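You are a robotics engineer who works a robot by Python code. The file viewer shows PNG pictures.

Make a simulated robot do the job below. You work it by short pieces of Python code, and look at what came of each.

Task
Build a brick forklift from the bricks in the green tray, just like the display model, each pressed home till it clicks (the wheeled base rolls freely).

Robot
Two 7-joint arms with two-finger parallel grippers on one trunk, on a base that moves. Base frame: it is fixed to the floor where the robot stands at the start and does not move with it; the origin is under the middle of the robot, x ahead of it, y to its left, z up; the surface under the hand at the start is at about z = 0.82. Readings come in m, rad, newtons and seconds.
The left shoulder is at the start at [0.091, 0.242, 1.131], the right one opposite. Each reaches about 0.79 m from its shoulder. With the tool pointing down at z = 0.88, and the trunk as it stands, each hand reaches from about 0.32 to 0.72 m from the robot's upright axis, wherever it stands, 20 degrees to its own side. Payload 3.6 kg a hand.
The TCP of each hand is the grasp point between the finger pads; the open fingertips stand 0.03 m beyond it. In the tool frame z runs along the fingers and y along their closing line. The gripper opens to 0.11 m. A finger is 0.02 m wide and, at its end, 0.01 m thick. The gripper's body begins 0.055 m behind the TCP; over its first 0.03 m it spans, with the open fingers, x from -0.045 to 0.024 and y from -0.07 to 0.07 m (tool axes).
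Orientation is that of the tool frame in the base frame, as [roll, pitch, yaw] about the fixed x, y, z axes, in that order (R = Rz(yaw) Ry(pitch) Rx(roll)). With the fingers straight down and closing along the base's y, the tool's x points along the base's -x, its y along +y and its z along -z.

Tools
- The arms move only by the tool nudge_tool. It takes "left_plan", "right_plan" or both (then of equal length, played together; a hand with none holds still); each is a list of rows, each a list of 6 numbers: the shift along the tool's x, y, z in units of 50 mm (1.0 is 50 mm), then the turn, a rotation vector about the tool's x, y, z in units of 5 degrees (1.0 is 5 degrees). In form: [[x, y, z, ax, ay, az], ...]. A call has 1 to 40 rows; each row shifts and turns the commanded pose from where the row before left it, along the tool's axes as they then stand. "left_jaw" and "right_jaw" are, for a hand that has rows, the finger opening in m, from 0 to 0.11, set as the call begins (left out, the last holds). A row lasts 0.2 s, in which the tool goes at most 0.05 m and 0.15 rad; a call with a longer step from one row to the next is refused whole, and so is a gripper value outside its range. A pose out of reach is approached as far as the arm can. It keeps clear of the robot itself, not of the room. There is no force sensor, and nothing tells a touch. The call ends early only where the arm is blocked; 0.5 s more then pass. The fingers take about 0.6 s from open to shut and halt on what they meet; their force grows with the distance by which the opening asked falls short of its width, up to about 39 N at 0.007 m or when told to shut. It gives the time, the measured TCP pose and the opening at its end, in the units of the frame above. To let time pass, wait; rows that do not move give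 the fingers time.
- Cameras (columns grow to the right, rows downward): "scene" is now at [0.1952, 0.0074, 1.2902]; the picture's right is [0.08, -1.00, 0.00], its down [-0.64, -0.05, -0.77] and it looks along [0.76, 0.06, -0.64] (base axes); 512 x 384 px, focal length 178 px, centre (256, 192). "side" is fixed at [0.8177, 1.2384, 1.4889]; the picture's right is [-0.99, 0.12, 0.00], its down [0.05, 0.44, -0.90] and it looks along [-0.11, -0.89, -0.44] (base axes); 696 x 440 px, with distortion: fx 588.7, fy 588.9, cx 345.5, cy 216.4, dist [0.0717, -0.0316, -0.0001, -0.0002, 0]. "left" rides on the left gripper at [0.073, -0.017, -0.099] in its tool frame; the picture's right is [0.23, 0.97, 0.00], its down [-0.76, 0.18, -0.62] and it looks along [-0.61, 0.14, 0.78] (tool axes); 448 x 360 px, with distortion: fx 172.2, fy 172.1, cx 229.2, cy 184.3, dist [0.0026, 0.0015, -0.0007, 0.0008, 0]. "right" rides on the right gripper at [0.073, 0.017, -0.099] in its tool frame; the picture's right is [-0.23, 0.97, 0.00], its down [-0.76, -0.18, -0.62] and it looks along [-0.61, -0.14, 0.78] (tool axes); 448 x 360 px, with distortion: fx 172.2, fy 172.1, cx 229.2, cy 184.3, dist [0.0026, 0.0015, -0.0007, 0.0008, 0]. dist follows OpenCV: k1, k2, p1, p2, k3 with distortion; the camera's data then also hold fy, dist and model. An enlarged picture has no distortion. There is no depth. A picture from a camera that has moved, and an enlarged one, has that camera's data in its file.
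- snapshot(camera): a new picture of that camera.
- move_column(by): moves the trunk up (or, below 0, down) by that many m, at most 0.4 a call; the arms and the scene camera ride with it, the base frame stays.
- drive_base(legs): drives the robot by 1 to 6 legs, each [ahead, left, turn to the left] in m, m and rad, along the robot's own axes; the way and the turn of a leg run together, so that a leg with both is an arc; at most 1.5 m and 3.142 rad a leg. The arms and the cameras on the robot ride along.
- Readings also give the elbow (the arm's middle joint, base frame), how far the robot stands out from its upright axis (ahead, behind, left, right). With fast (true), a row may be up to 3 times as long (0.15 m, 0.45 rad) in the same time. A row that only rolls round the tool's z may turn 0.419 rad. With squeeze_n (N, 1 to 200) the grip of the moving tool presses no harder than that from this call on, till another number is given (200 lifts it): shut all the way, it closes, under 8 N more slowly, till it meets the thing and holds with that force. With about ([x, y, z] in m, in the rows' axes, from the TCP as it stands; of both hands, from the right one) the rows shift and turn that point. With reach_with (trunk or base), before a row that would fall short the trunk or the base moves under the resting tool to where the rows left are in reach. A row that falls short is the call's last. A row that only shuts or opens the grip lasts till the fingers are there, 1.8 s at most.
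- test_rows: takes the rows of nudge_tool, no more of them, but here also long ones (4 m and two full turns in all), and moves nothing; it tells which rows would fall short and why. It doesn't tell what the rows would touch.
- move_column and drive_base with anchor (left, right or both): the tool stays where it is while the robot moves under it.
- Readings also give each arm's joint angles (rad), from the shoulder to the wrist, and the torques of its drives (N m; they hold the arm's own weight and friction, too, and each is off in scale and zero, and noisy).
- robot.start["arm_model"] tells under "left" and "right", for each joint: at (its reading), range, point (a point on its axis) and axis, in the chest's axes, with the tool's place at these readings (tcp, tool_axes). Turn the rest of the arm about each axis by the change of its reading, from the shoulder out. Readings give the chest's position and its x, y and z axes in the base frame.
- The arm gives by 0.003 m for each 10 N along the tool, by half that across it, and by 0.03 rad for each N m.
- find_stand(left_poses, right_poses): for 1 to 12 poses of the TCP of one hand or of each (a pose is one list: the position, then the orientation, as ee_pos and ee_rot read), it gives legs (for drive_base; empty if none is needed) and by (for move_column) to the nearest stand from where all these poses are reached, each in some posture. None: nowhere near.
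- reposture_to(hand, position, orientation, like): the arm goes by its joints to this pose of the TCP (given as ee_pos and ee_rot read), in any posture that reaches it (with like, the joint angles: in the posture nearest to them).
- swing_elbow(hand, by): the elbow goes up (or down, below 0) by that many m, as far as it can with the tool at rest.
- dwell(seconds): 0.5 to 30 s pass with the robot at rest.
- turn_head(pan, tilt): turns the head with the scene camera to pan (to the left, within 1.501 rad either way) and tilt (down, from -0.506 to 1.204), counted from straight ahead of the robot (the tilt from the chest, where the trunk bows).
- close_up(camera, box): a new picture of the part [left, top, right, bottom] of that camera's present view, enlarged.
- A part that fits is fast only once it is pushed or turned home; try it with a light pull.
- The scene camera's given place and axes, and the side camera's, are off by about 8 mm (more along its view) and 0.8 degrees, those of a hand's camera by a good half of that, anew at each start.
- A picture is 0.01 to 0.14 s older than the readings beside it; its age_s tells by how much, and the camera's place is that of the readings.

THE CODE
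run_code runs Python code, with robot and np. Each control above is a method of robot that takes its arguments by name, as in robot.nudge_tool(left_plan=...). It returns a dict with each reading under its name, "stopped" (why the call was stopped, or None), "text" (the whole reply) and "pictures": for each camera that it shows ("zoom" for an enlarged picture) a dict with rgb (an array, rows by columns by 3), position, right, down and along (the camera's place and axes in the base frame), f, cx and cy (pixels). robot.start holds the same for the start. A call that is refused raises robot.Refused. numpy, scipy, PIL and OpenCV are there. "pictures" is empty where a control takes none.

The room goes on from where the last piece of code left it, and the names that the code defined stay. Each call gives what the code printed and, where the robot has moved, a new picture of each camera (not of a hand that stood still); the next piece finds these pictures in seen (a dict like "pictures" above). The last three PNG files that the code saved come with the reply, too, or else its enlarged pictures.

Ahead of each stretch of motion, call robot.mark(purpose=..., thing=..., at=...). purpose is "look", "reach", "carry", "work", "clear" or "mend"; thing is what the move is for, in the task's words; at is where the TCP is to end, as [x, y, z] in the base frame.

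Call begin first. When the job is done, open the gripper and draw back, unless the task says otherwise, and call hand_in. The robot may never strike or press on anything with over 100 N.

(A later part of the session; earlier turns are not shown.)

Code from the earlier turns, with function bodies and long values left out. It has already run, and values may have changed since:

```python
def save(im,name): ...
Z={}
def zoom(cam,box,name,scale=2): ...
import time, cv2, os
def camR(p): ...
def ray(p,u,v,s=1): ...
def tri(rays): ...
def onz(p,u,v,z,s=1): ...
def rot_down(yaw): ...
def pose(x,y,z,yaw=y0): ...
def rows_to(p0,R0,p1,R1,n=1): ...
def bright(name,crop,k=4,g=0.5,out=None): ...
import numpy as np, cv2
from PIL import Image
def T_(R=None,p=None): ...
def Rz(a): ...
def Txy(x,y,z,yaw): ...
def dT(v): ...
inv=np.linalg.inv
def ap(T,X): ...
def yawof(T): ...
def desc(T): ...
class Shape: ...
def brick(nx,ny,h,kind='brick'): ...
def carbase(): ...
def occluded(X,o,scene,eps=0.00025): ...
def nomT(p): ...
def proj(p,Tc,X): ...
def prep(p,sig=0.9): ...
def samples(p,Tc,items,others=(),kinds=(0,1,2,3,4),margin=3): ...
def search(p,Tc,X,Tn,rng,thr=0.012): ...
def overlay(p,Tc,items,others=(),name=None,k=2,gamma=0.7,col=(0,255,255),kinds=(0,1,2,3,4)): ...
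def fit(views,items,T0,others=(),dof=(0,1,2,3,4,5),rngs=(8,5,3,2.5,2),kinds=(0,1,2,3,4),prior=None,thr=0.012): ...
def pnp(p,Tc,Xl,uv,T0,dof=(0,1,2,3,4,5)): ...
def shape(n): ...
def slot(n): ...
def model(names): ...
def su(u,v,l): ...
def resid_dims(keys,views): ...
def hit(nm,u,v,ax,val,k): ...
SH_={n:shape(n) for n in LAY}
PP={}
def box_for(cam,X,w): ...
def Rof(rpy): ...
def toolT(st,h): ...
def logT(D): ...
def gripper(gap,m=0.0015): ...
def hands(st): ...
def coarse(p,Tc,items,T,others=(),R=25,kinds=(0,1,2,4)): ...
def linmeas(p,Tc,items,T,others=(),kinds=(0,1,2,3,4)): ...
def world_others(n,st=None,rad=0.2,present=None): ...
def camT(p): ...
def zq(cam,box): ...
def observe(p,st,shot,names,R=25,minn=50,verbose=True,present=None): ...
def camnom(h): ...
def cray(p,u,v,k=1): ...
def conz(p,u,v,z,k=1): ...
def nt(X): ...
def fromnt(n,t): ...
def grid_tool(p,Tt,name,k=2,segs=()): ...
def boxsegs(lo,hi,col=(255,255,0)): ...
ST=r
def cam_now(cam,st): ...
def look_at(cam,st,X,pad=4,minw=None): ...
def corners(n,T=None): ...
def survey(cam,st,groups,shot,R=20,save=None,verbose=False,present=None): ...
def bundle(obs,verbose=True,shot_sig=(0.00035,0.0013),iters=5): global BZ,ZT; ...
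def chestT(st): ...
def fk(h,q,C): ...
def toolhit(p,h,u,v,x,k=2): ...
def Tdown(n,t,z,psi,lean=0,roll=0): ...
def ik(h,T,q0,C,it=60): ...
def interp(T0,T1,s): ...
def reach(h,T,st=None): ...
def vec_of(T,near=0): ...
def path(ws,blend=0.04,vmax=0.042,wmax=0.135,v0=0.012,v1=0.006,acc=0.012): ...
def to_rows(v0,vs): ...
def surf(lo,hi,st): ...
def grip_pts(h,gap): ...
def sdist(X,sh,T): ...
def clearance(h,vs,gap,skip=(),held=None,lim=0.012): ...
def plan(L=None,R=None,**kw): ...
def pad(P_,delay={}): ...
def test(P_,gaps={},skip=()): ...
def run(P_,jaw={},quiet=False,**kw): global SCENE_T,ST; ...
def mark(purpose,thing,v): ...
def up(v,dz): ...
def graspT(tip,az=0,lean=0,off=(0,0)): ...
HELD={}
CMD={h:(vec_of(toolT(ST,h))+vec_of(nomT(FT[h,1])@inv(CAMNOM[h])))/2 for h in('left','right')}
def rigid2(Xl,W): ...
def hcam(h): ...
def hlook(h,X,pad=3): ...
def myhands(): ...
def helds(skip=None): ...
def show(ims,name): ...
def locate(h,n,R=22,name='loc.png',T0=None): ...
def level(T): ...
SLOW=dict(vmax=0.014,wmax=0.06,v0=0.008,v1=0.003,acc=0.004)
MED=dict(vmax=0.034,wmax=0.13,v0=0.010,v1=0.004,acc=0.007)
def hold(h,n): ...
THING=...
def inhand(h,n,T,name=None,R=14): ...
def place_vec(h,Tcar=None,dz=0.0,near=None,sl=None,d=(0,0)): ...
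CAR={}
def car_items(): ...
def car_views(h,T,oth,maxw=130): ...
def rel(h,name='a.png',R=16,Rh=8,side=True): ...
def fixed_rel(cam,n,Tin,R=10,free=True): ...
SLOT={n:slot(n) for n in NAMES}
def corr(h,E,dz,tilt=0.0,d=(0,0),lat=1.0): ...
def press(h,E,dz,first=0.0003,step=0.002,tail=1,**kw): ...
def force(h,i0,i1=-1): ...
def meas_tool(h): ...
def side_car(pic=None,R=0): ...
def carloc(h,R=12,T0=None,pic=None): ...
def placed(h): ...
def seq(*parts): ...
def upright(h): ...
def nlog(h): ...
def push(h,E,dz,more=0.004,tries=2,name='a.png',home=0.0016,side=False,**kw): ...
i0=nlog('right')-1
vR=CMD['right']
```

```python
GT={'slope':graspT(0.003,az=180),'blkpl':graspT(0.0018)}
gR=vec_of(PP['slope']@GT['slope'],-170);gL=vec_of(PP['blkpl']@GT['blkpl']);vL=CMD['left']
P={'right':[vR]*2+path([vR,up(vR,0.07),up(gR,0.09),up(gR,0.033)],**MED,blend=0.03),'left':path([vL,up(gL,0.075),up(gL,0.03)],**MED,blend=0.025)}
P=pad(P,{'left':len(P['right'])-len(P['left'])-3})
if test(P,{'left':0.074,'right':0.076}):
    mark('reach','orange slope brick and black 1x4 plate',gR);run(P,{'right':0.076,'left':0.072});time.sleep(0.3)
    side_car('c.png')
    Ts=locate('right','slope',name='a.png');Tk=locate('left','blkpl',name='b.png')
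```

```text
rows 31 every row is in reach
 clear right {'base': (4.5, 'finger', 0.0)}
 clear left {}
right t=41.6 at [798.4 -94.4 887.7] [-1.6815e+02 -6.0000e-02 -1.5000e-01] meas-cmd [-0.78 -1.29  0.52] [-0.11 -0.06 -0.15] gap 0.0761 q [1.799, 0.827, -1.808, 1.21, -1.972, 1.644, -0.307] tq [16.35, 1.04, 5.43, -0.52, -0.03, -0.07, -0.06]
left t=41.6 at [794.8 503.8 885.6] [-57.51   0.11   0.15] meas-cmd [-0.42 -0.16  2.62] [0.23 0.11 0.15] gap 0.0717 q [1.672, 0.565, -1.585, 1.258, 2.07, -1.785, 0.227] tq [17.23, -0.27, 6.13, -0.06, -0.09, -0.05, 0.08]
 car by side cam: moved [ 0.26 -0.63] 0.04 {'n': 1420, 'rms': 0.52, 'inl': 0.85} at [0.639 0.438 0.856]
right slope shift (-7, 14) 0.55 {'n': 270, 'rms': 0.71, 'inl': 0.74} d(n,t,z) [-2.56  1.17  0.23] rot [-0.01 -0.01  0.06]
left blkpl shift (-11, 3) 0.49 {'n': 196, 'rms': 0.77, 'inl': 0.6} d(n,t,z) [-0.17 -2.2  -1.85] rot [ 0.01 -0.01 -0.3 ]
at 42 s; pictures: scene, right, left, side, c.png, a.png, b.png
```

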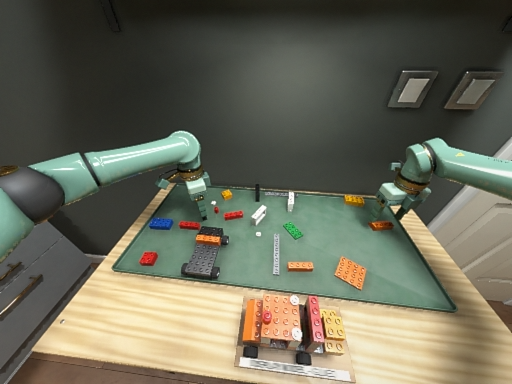

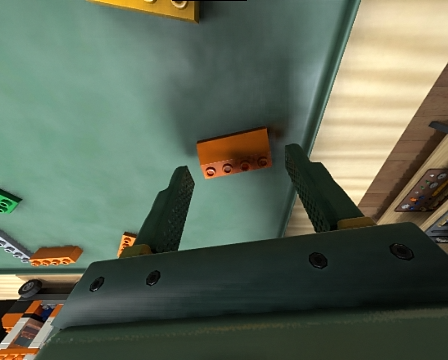

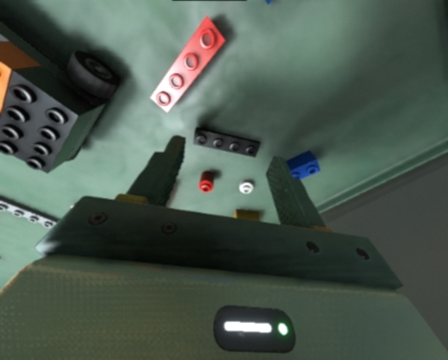

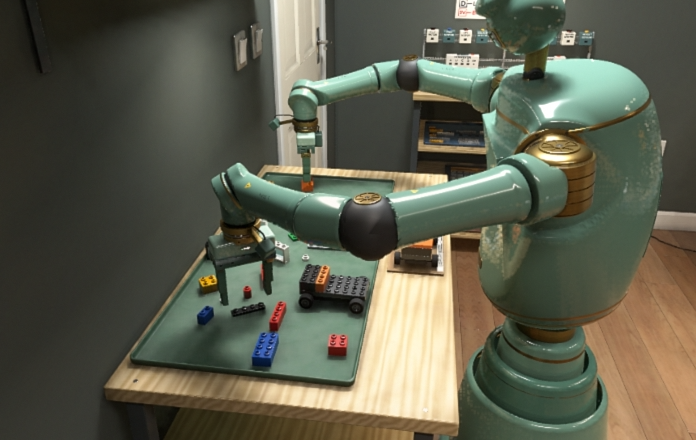

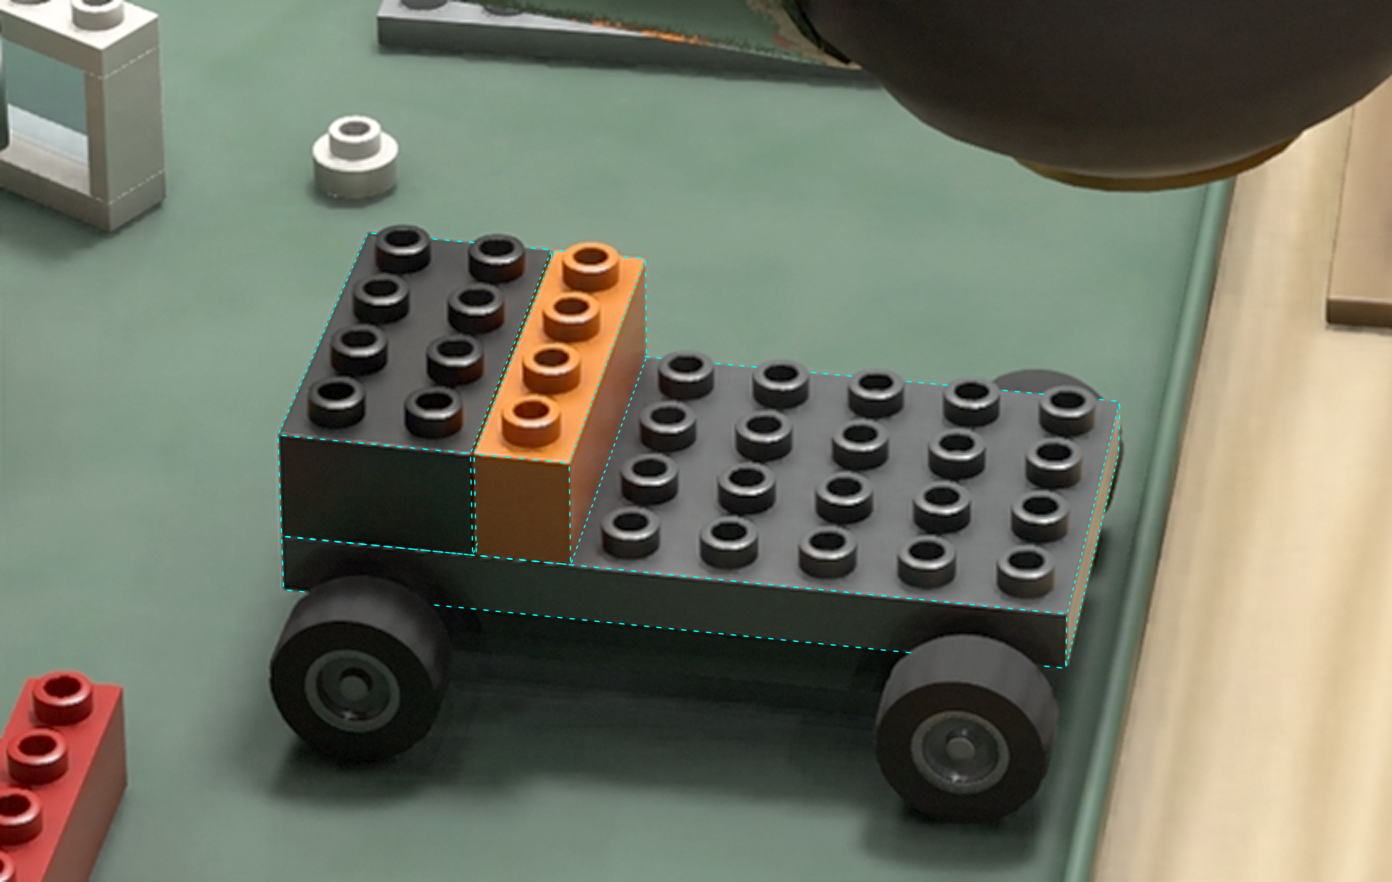

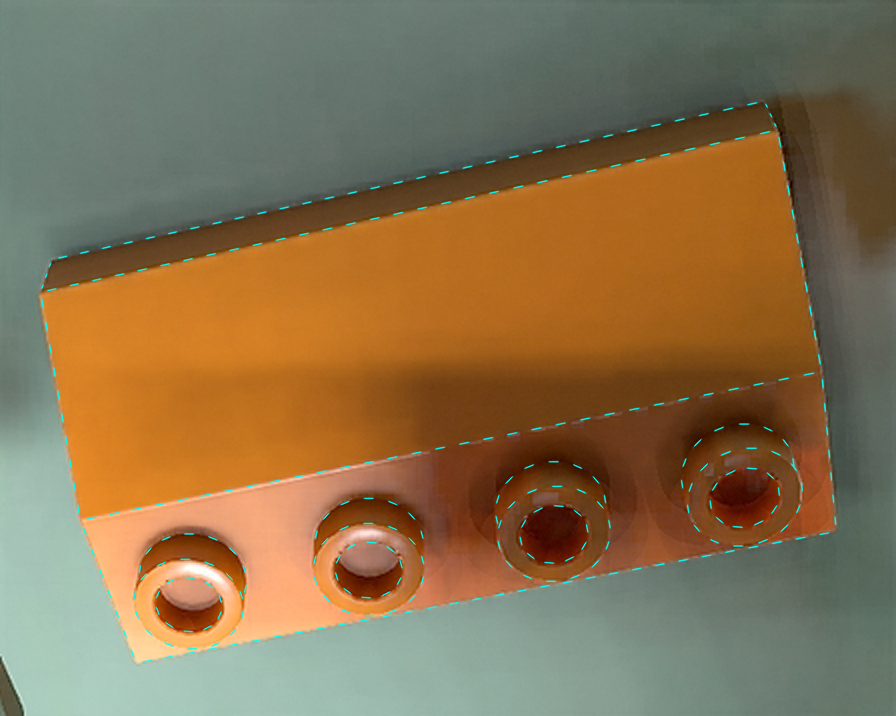

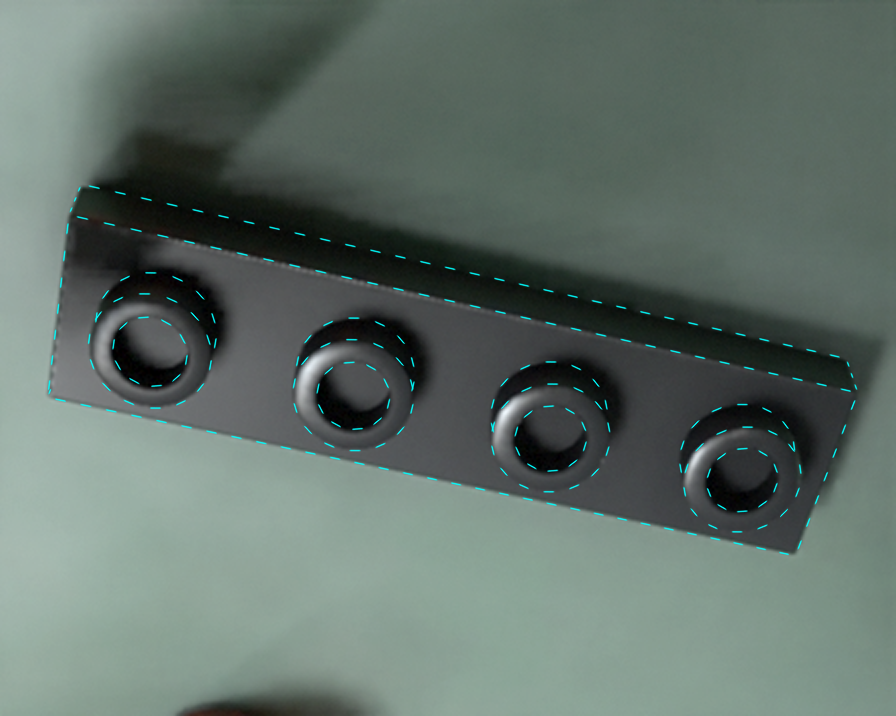

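```python
def descend(h,g,**kw):
    v=CMD[h];mid=g.copy();mid[2]=v[2]-0.3*(v[2]-g[2]);return path([v,mid,g],**{**SLOW,**kw},blend=0.004)
gR=vec_of(level(Ts)@GT['slope'],-170);gL=vec_of(level(Tk)@GT['blkpl'])
P={'right':descend('right',gR),'left':descend('left',gL)}
PP['slope']=level(Ts);PP['blkpl']=level(Tk)
if test(P):
    run(P);time.sleep(0.3)
    Ts=locate('right','slope',name=None);Tk=locate('left','blkpl',name=None)
    for h,T in(('left',Tk),('right',Ts)): print(h,desc(inv(Tdown(*CMD[h]))@T))
    p=look_at('side',ST,corners('blkpl'));overlay(p,camT(p),[],name='a.png') if 0 else Image.fromarray(cv2.resize(((p['rgb']/255.)**0.7*255).astype(np.uint8),None,fx=2,fy=2,interpolation=cv2.INTER_CUBIC)).save('a.png')
```

```text
rows 4 every row is in reach
 clear right {'slope': (6.3, 'finger', 1.0), 'tray': (3.2, 'finger', 3.0)}
 clear left {'blkpl': (4.1, 'finger', 2.0), 'tray': (-0.1, 'finger', 3.0)}
right t=42.9 at [794.8 -94.3 855.6] [-1.6815e+02 -1.1000e-01 -1.5000e-01] meas-cmd [-1.76 -2.33  1.2 ] [-0.16 -0.11 -0.15] gap 0.0761 q [1.728, 0.82, -1.798, 1.201, -1.97, 1.571, -0.274] tq [15.67, 1.57, 5.35, -0.27, -0.04, -0.05, -0.07]
left t=42.9 at [795.1 502.4 853.5] [-58.03   0.06   0.09] meas-cmd [-0.01  0.66  2.38] [0.01 0.06 0.09] gap 0.0717 q [1.611, 0.548, -1.581, 1.23, 2.004, -1.726, 0.185] tq [16.74, 0.54, 5.86, 0.49, -0.13, 0.04, 0.13]
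right slope shift (-2, -3) 0.53 {'n': 243, 'rms': 0.78, 'inl': 0.67} d(n,t,z) [ 0.31  0.3  -0.3 ] rot [-0.01  0.02  0.11]
left blkpl shift (2, -4) 0.51 {'n': 186, 'rms': 0.83, 'inl': 0.57} d(n,t,z) [ 0.08  0.51 -0.74] rot [ 0.   -0.01  0.2 ]
left p(mm)=[ 0.39  0.34 29.54] rpy=[-1.8e+02  1.0e-02 -2.0e-01]
right p(mm)=[ 0.37 -0.22 30.3 ] rpy=[ 1.7999e+02 -2.0000e-02  1.7989e+02]
at 43 s; pictures: scene, right, left, side, a.png
```

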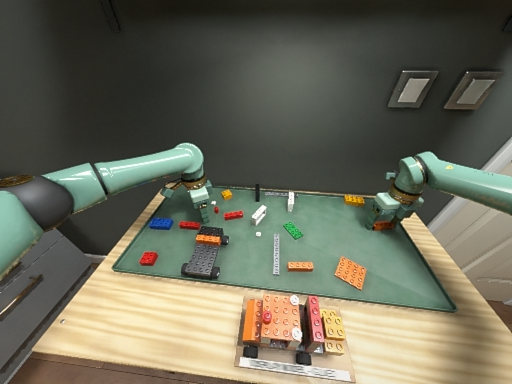

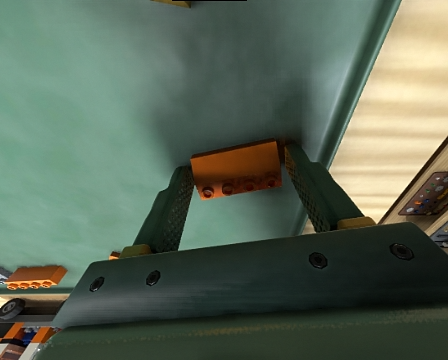

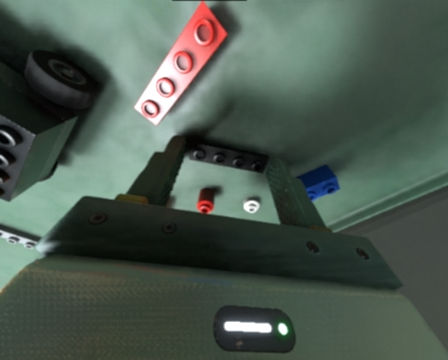

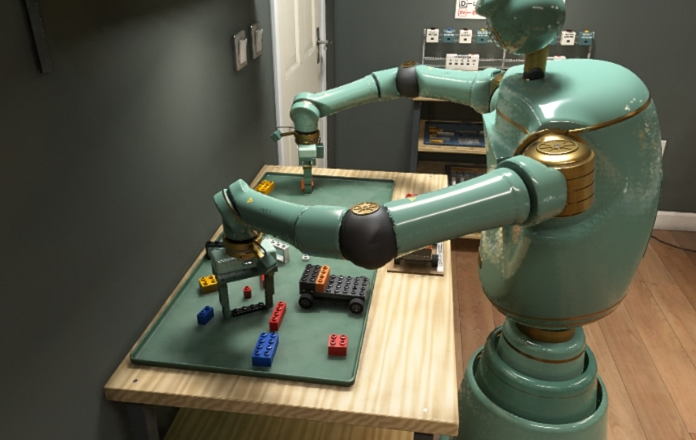

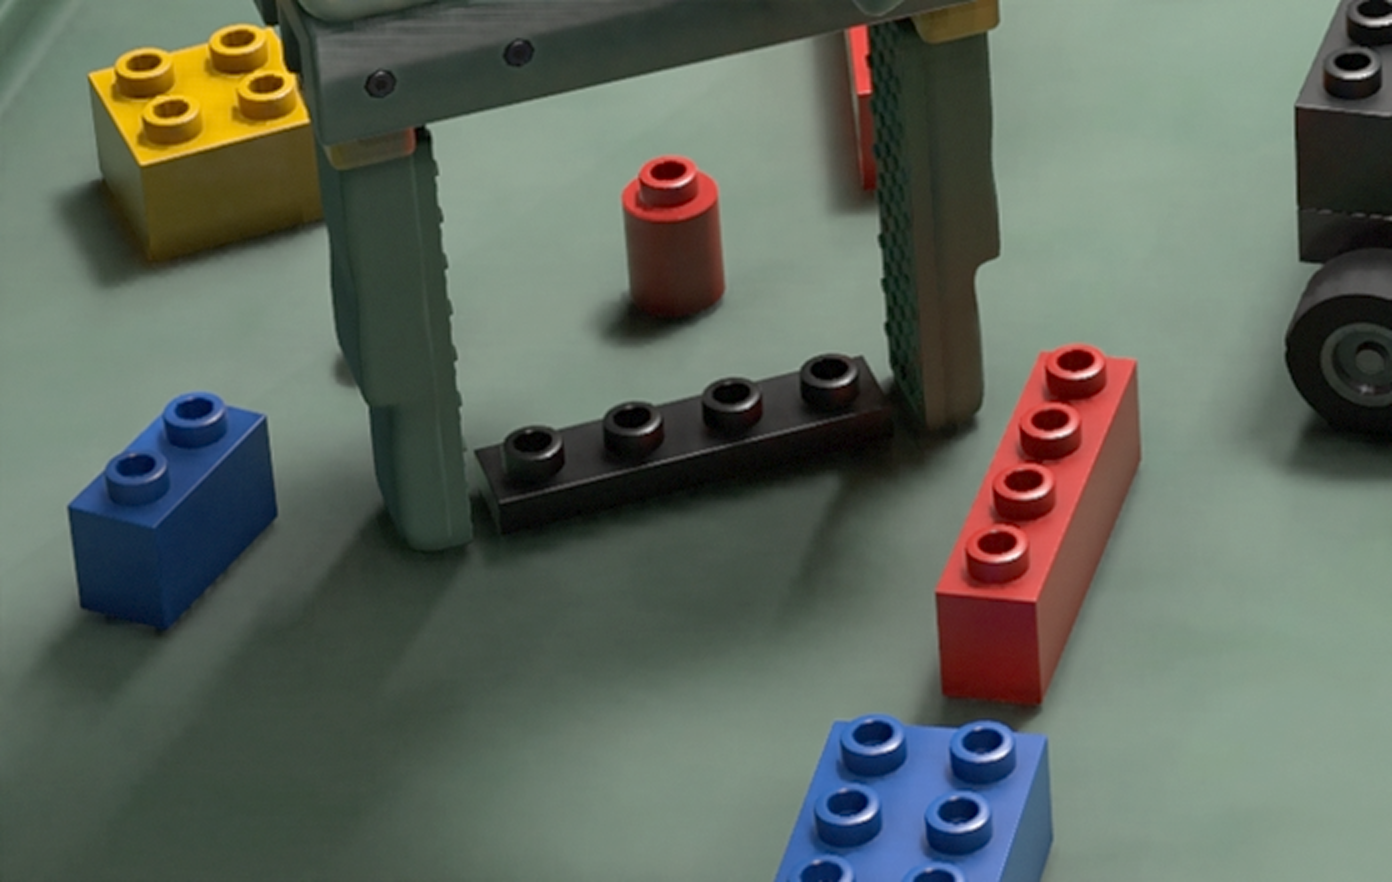

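```python
def grab(hn,jaw,pics=True,**kw):
    P={};[P.update(hold(h,1)) for h in hn];run(P,jaw,**kw);time.sleep(0.1)
    for h,(n,T) in hn.items():
        inhand(h,n,level(T),('g_%s.png'%h) if pics else None);PP.pop(n,None)
def carry_path(h,v,z,lift=None,**kw):
    a=CMD[h].copy();a[2]=z;b=v.copy();b[2]=max(z,v[2]+0.03)
    return path([CMD[h],a,b,v],**{**MED,'blend':0.022,**kw})
grab({'left':('blkpl',Tk),'right':('slope',Ts)},{'left':0.05,'right':0.05},pics=False)
upright('left');upright('right')
v=place_vec('left',dz=0.009,near=0);print(v)
P={'left':carry_path('left',v,0.945)}
if test(P):
    mark('carry',THING['blkpl'],place_vec('left',near=0));run(P);time.sleep(0.3);E=rel('left')
```

```text
left t=43.5 at [795.2 502.9 853.4] [-58.03  -0.06   0.09] meas-cmd [0.16 1.22 2.28] [ 0.01 -0.06  0.09] gap 0.0629 q [1.609, 0.548, -1.581, 1.229, 2.004, -1.726, 0.183] tq [17.19, 0.54, 5.74, -0.04, -0.29, -0.09, 0.1]
right t=43.5 at [795.1 -94.6 855.9] [-1.6815e+02 -1.1000e-01 -1.5000e-01] meas-cmd [-1.47 -2.67  1.5 ] [-0.16 -0.11 -0.15] gap 0.0628 q [1.73, 0.819, -1.798, 1.196, -1.97, 1.573, -0.278] tq [16.06, 0.66, 5.42, -0.82, 0.04, -0.02, -0.12]
in hand left blkpl (0, 6) {'n': 158, 'rms': 0.98, 'inl': 0.47} p(mm)=[ 0.12  0.31 28.07] rpy=[-1.7997e+02  2.0000e-02 -1.0300e+00]
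in hand right slope (0, 2) {'n': 216, 'rms': 0.85, 'inl': 0.61} p(mm)=[ 0.26 -0.24 30.08] rpy=[ 1.7997e+02 -2.0000e-02  1.7999e+02]
[ 0.66303369  0.43665733  0.91250354 -2.89471371 -0.         -0.        ]
rows 14 every row is in reach
 clear left {'base': (5.8, 'held', 13.0)}
left t=46.8 at [663.7 437.3 914.3] [-3.02  0.17  0.44] meas-cmd [0.68 0.62 1.8 ] [-0.13  0.17  0.44] gap 0.063 q [1.932, 0.67, -1.857, 1.916, 2.11, -1.611, 1.63] tq [13.74, -0.96, 6.54, -0.74, -0.01, -0.03, 0.05]
 held blkpl (-1, 0) {'n': 160, 'rms': 0.95, 'inl': 0.5} moved in the grip [0.17 0.1  0.28] [ 0.05 -0.95 -0.04]
 car in left (-7, -2) {'n': 1076, 'rms': 0.85, 'inl': 0.66} vs map: d [ 0.53  0.61 -1.81] rot [-0.36 -0.31  0.22]
 => hand cam: part - slot (mm) [-0.2  -0.6  11.22] rot (deg) [ 0.41 -0.64 -0.27]
 => side cam: part - slot (mm) [-0.33 -0.61 11.63] rot [ 0.41 -0.6  -0.3 ] 0.82 61 | car vs map [-0.04  0.23 -0.15] [0.05 0.15 0.09] 0.83
at 47 s; pictures: scene, right, left, side, a.png
```

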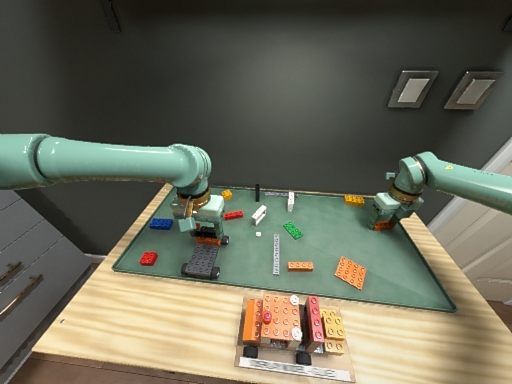

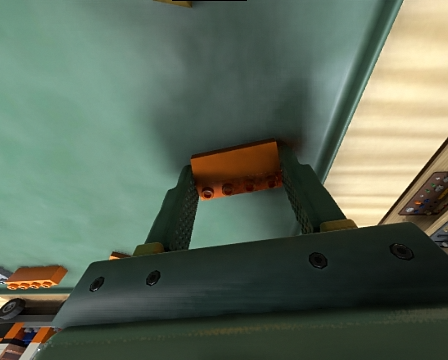

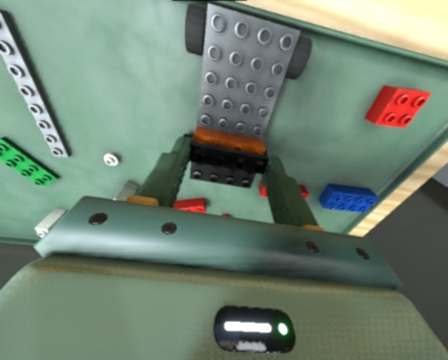

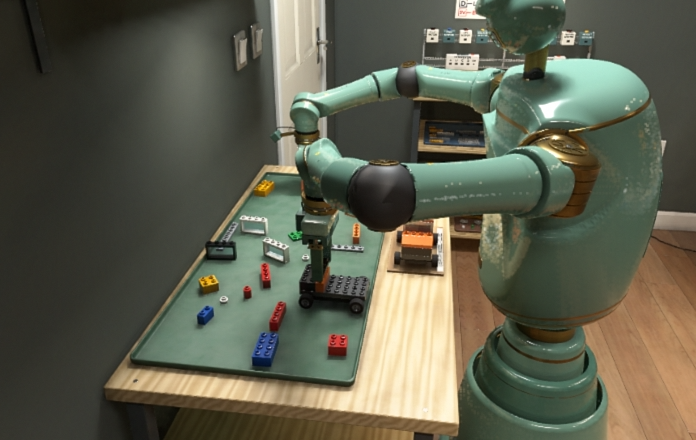

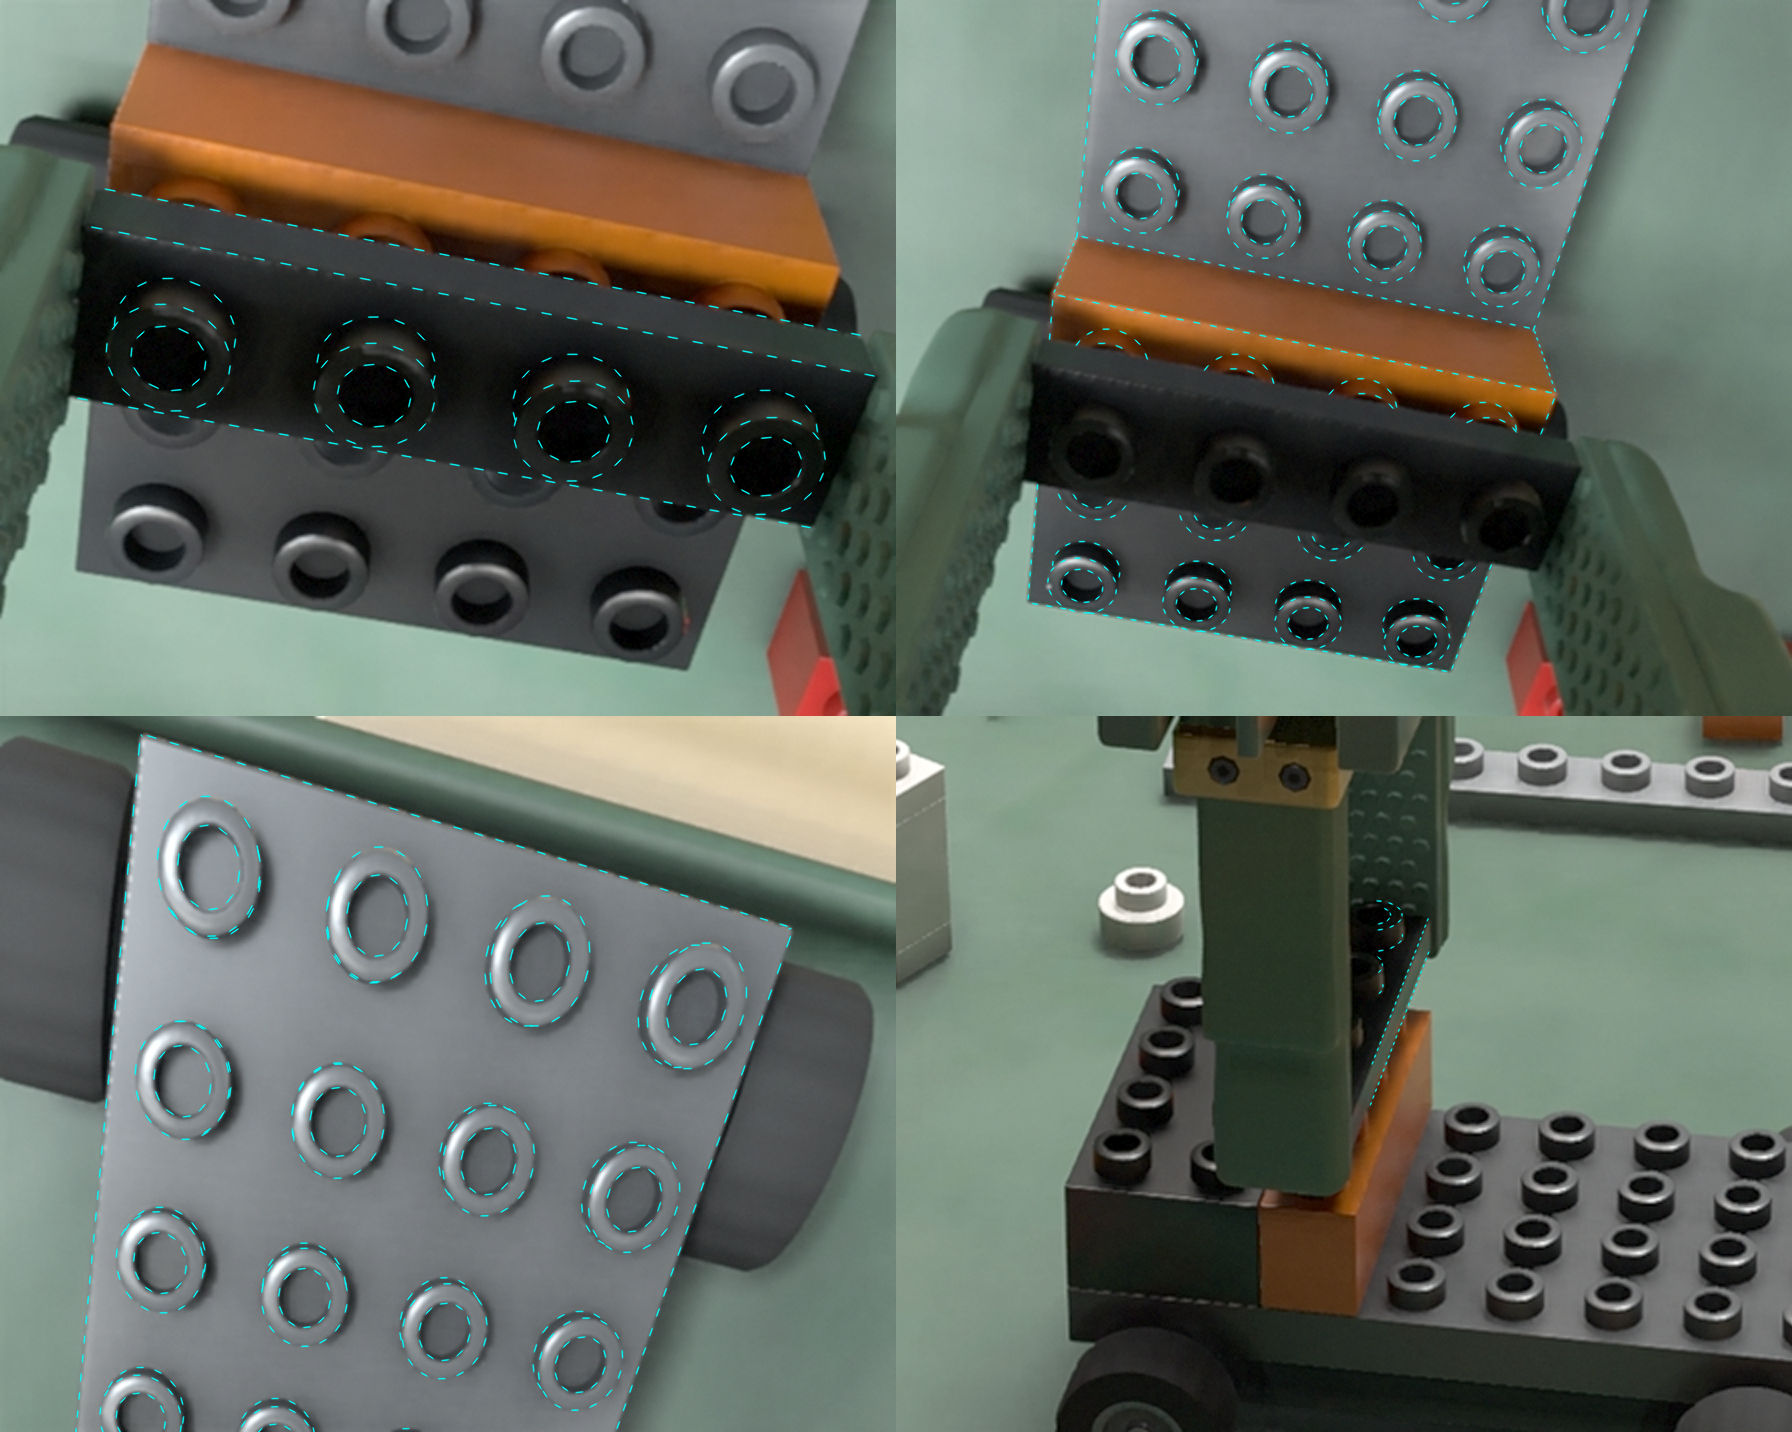

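```python
def seat(h,E,depth,side=False,d=(0,0),tol=0.0007,name='a.png',dz0=0.0048,**kw):
    for k in range(3):
        v=corr(h,E,dz0,d=d,lat=0.8 if k else 0.9);n=max(1,int(np.ceil(np.linalg.norm((v-CMD[h])[:3])/0.003)))
        run({h:[CMD[h]+(v-CMD[h])*(i+1)/n for i in range(n)]+[v]},quiet=True);time.sleep(0.25)
        E=rel(h,side=side,name=name,Rh=0)
        if np.abs(E[:2,3]-d).max()<tol and (abs(yawof(E))<0.012 or SH_[HELD[h][0]].kind=='round'): break
    else: print('not aligned');return E,None
    return push(h,E,depth,name=name,side=side,d=d,**kw)
def unload(h,zh,extra=0.0):
    v=CMD[h].copy();v[2]=zh+extra;run({h:[(CMD[h]+v)/2,v]},quiet=True)
E,zh=seat('left',E,-0.004,side=True)
```

```text
held blkpl 0 {'n': 182, 'rms': 0.88, 'inl': 0.58} moved in the grip [-0.01  0.07  0.  ] [ 0.75  0.01 -0.45]
 car in left (-4, -7) {'n': 1083, 'rms': 0.85, 'inl': 0.66} vs map: d [ 0.    0.64 -1.65] rot [-0.36 -0.31 -0.01]
 => hand cam: part - slot (mm) [ 0.47 -0.08  4.64] rot (deg) [ 1.16 -0.63 -0.24]
 => side cam: part - slot (mm) [ 0.3  -0.08  4.7 ] rot [ 1.16 -0.6  -0.25] 0.89 54 | car vs map [ 0.03  0.8  -0.52] [0.06 0.16 0.14] 0.83
left t=49.0 at [664.5 436.2 905.7] [-2.34  0.34  0.03] meas-cmd [1.32 0.18 8.26] [0.15 0.34 0.03] gap 0.063 q [1.911, 0.663, -1.864, 1.911, 2.079, -1.595, 1.641] tq [9.28, -1.09, 3.43, 0.3, 0.03, 0.39, 0.05]
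force [ 1.4  1.1 11.8] cmd dz -4.0
 held blkpl (0, 0) {'n': 171, 'rms': 0.94, 'inl': 0.55} moved in the grip [-0.25 -0.08 -0.31] [-0.02  0.05  0.02]
 car in left (-8, -3) {'n': 1089, 'rms': 0.86, 'inl': 0.65} vs map: d [ 0.06  0.74 -7.08] rot [-0.06 -0.63  0.03]
 => hand cam: part - slot (mm) [-0.07 -0.05  1.25] rot (deg) [ 0.85 -0.26 -0.09]
 => side cam: part - slot (mm) [ 0.07 -0.05  1.77] rot [ 0.85 -0.23 -0.11] 0.85 64 | car vs map [-0.73  0.86 -0.58] [0.07 0.16 0.12] 0.82
at 49 s; pictures: scene, left, side, a.png
```

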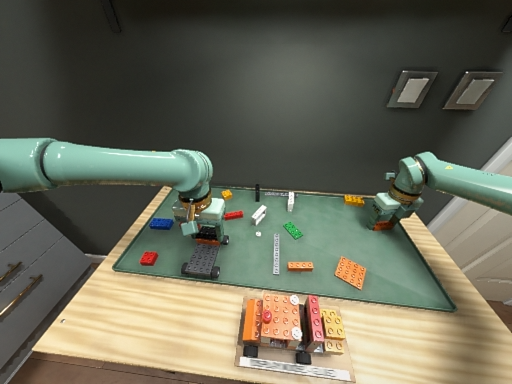

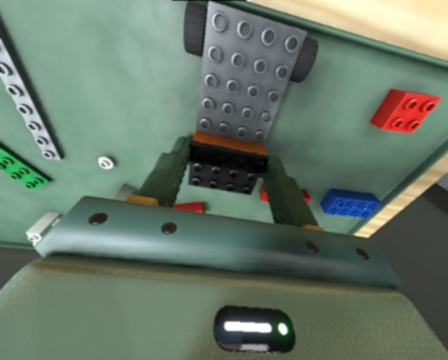

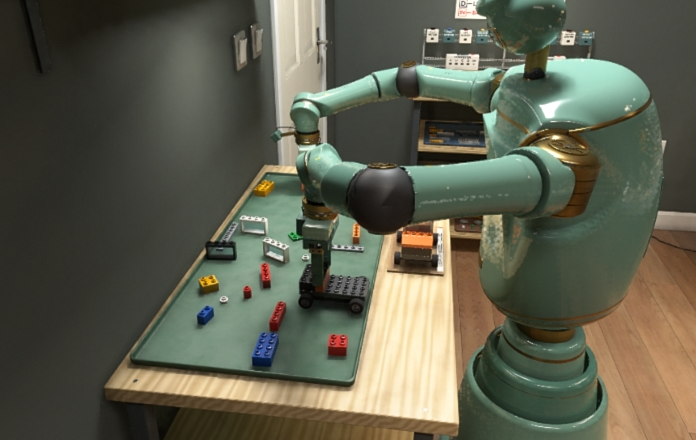

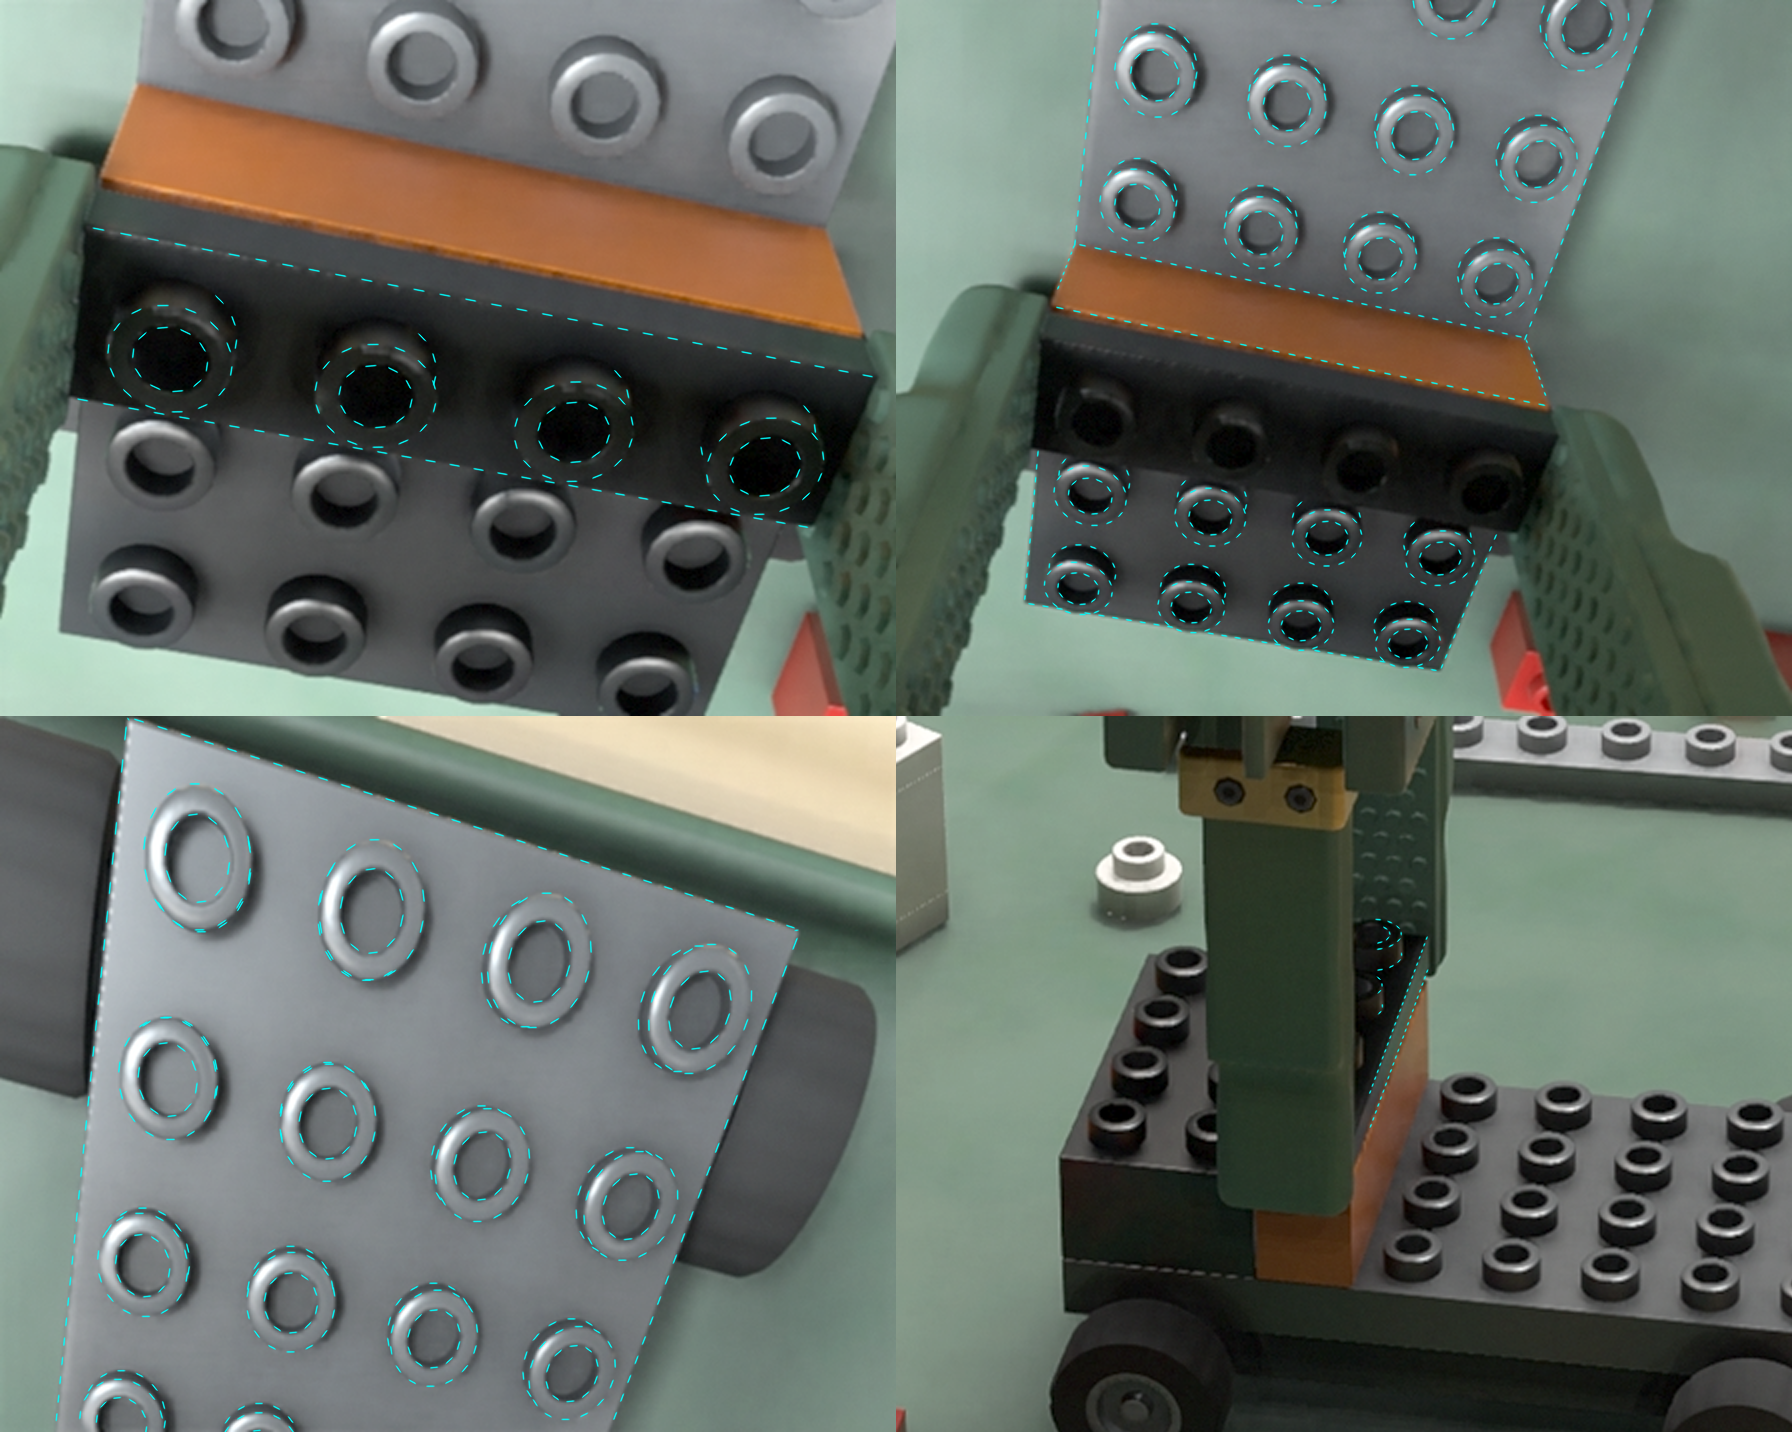

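```python
i0=nlog('left')-1
run({'left':[up(CMD['left'],-0.002),up(CMD['left'],-0.0035),up(CMD['left'],-0.0035)]});time.sleep(0.2);print(force('left',i0));E=rel('left',Rh=0)
```

```text
left t=49.8 at [664.7 436.2 905.5] [-2.28  0.52 -0.09] meas-cmd [ 1.54  0.13 11.56] [ 0.21  0.52 -0.09] gap 0.063 q [1.909, 0.663, -1.864, 1.911, 2.073, -1.595, 1.641] tq [6.93, -1.55, 2.15, 0.48, 0.17, 0.48, 0.06]
[ 0.9  2.6 17.8]
 held blkpl 0 {'n': 181, 'rms': 0.92, 'inl': 0.51} moved in the grip [-0.08 -0.02 -0.08] [-0.01  0.03  0.09]
 car in left (-5, -4) {'n': 1091, 'rms': 0.88, 'inl': 0.64} vs map: d [  0.11   0.76 -10.31] rot [ 0.04 -0.8   0.01]
 => hand cam: part - slot (mm) [-0.14 -0.06  0.97] rot (deg) [ 0.73 -0.06  0.02]
 => side cam: part - slot (mm) [ 0.06 -0.07  1.62] rot [ 0.72 -0.02 -0.07] 0.91 63 | car vs map [-1.28  0.96 -0.64] [0.08 0.15 0.1 ] 0.84
at 50 s; pictures: scene, side, a.png
```

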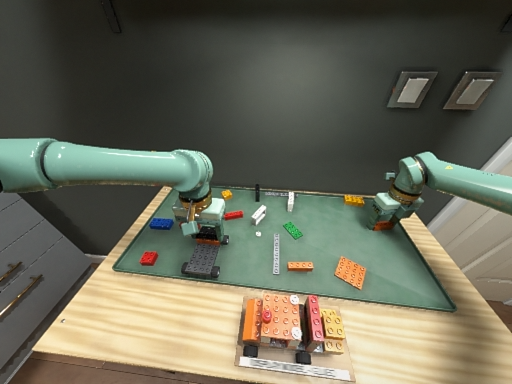

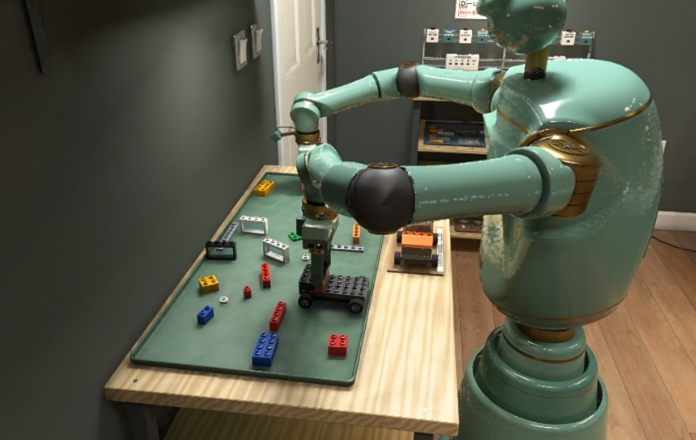

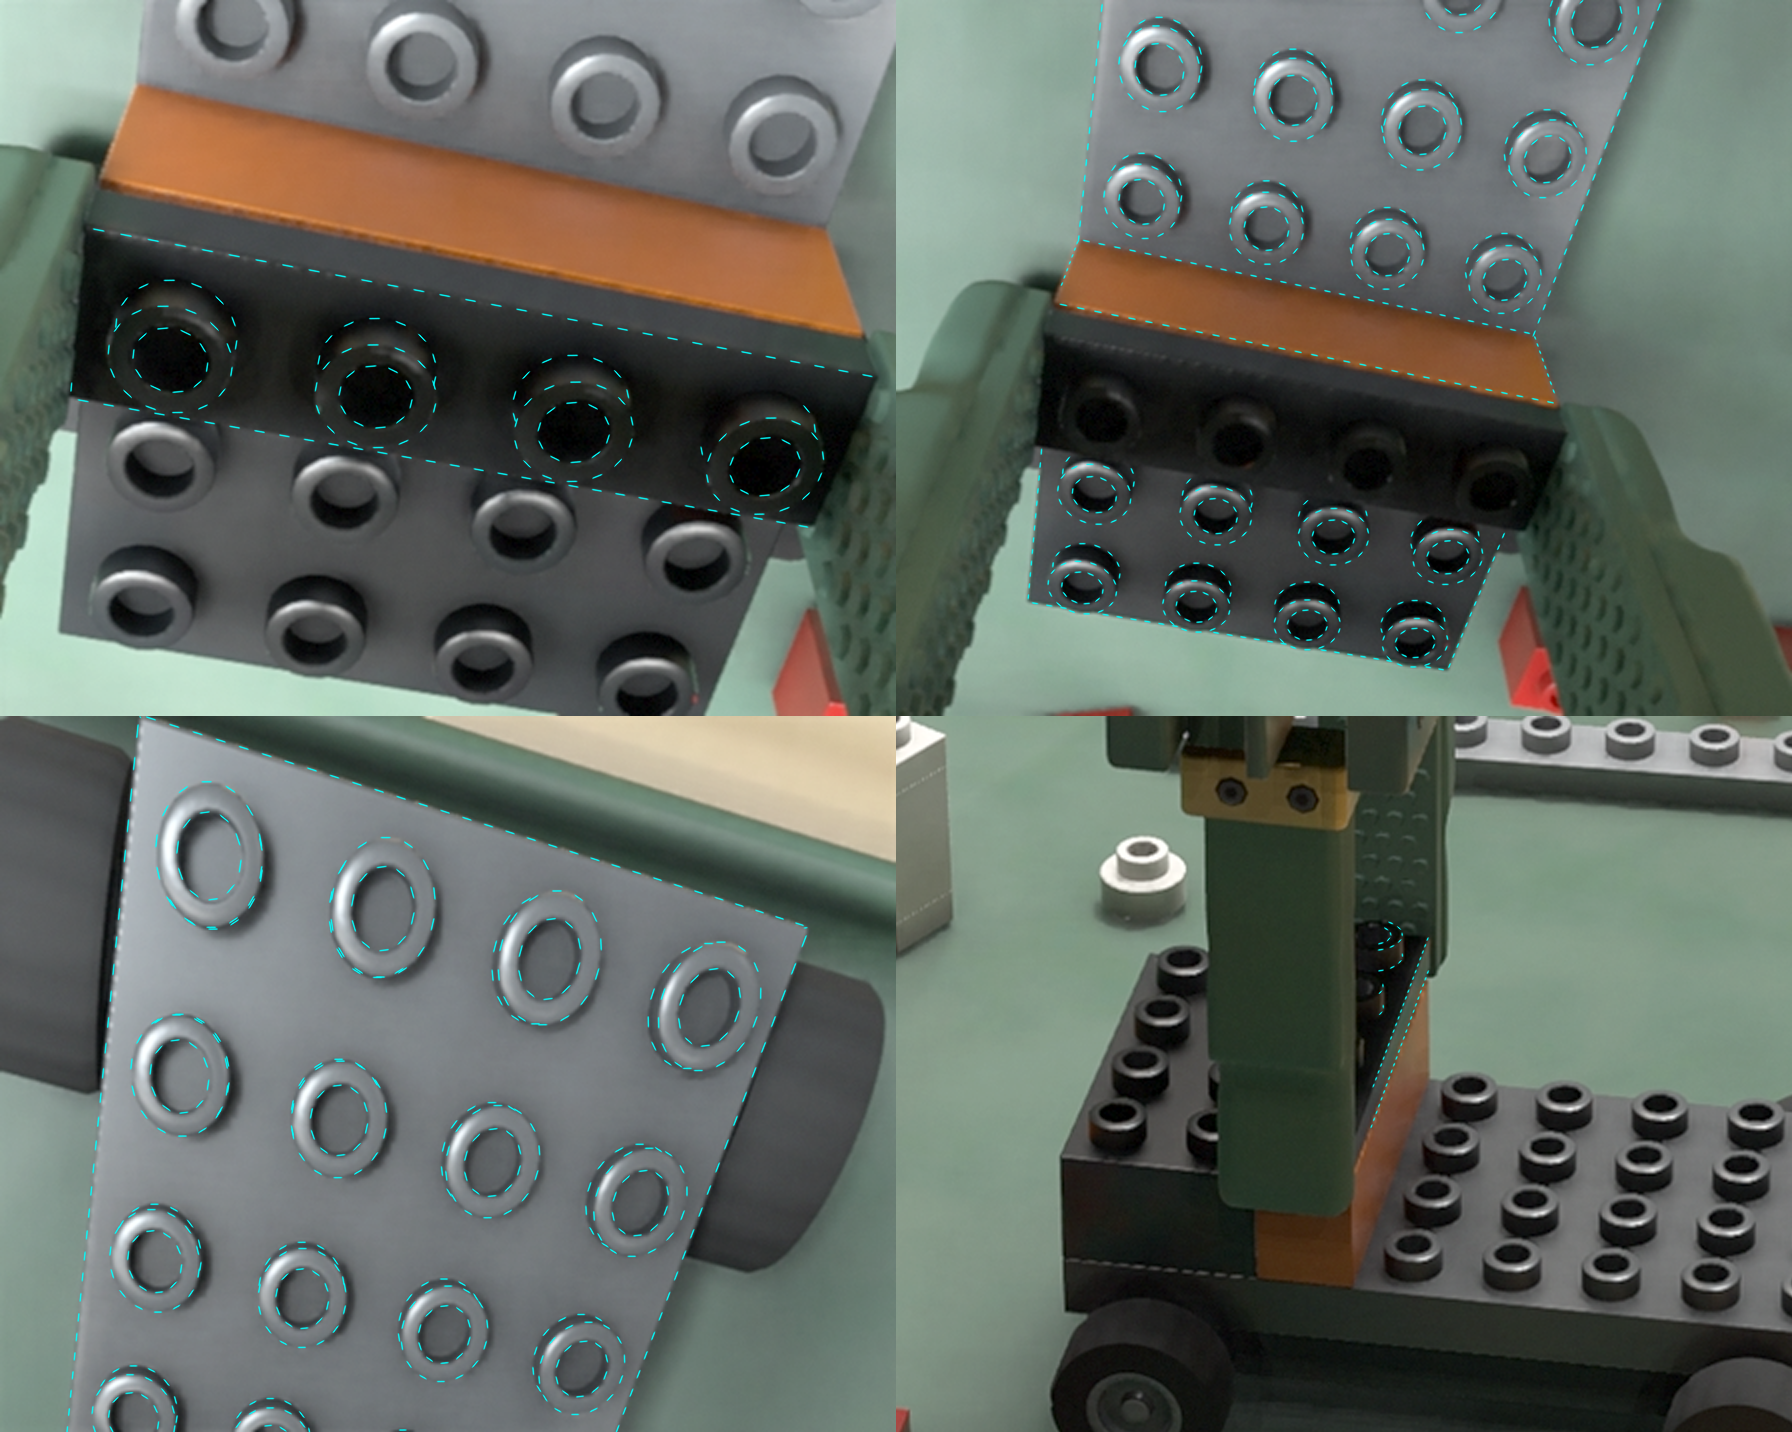

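```python
def fsegs(gap,z=0.027,col=(255,0,0),t=0.009):
    return boxsegs([-0.0095,gap/2,0],[0.0095,gap/2+t,z],col)+boxsegs([-0.0095,-gap/2-t,0],[0.0095,-gap/2,z],col)
p=Z['last_side'];side_car()
Tt=PP['base']@inv(CAR['left'])@Tdown(*CMD['left'])
print('tool in car',desc(inv(CAR['left'])@Tdown(*CMD['left'])))
a=grid_tool(p,Tt,'a.png',5,fsegs(0.063))
uv=(proj(p,camT(p),ap(Tt,np.array([[0,0,0.02]])))[0]*5).astype(int)
Image.fromarray(a[uv[1]-500:uv[1]+450,uv[0]-500:uv[0]+500]).save('a.png')
ims=[]
for sg in(-1,1):
    q=hlook('left',ap(Tdown(*CMD['left']),np.array([[0,sg*0.032,0.027]])));q2=dict(q)
    A=grid_tool(q,meas_tool('left'),'b.png',4,fsegs(0.063));ims.append(A[360:1080,448:1344])
Image.fromarray(np.hstack(ims)).save('b.png')
```

```text
car by side cam: moved [-1.09 -0.08] 0.01 {'n': 1044, 'rms': 0.56, 'inl': 0.79} at [0.64  0.438 0.856]
tool in car p(mm)=[-23.7    0.2   48.35] rpy=[179.95   0.8   -0.64]
at 50 s; pictures: a.png, b.png
```

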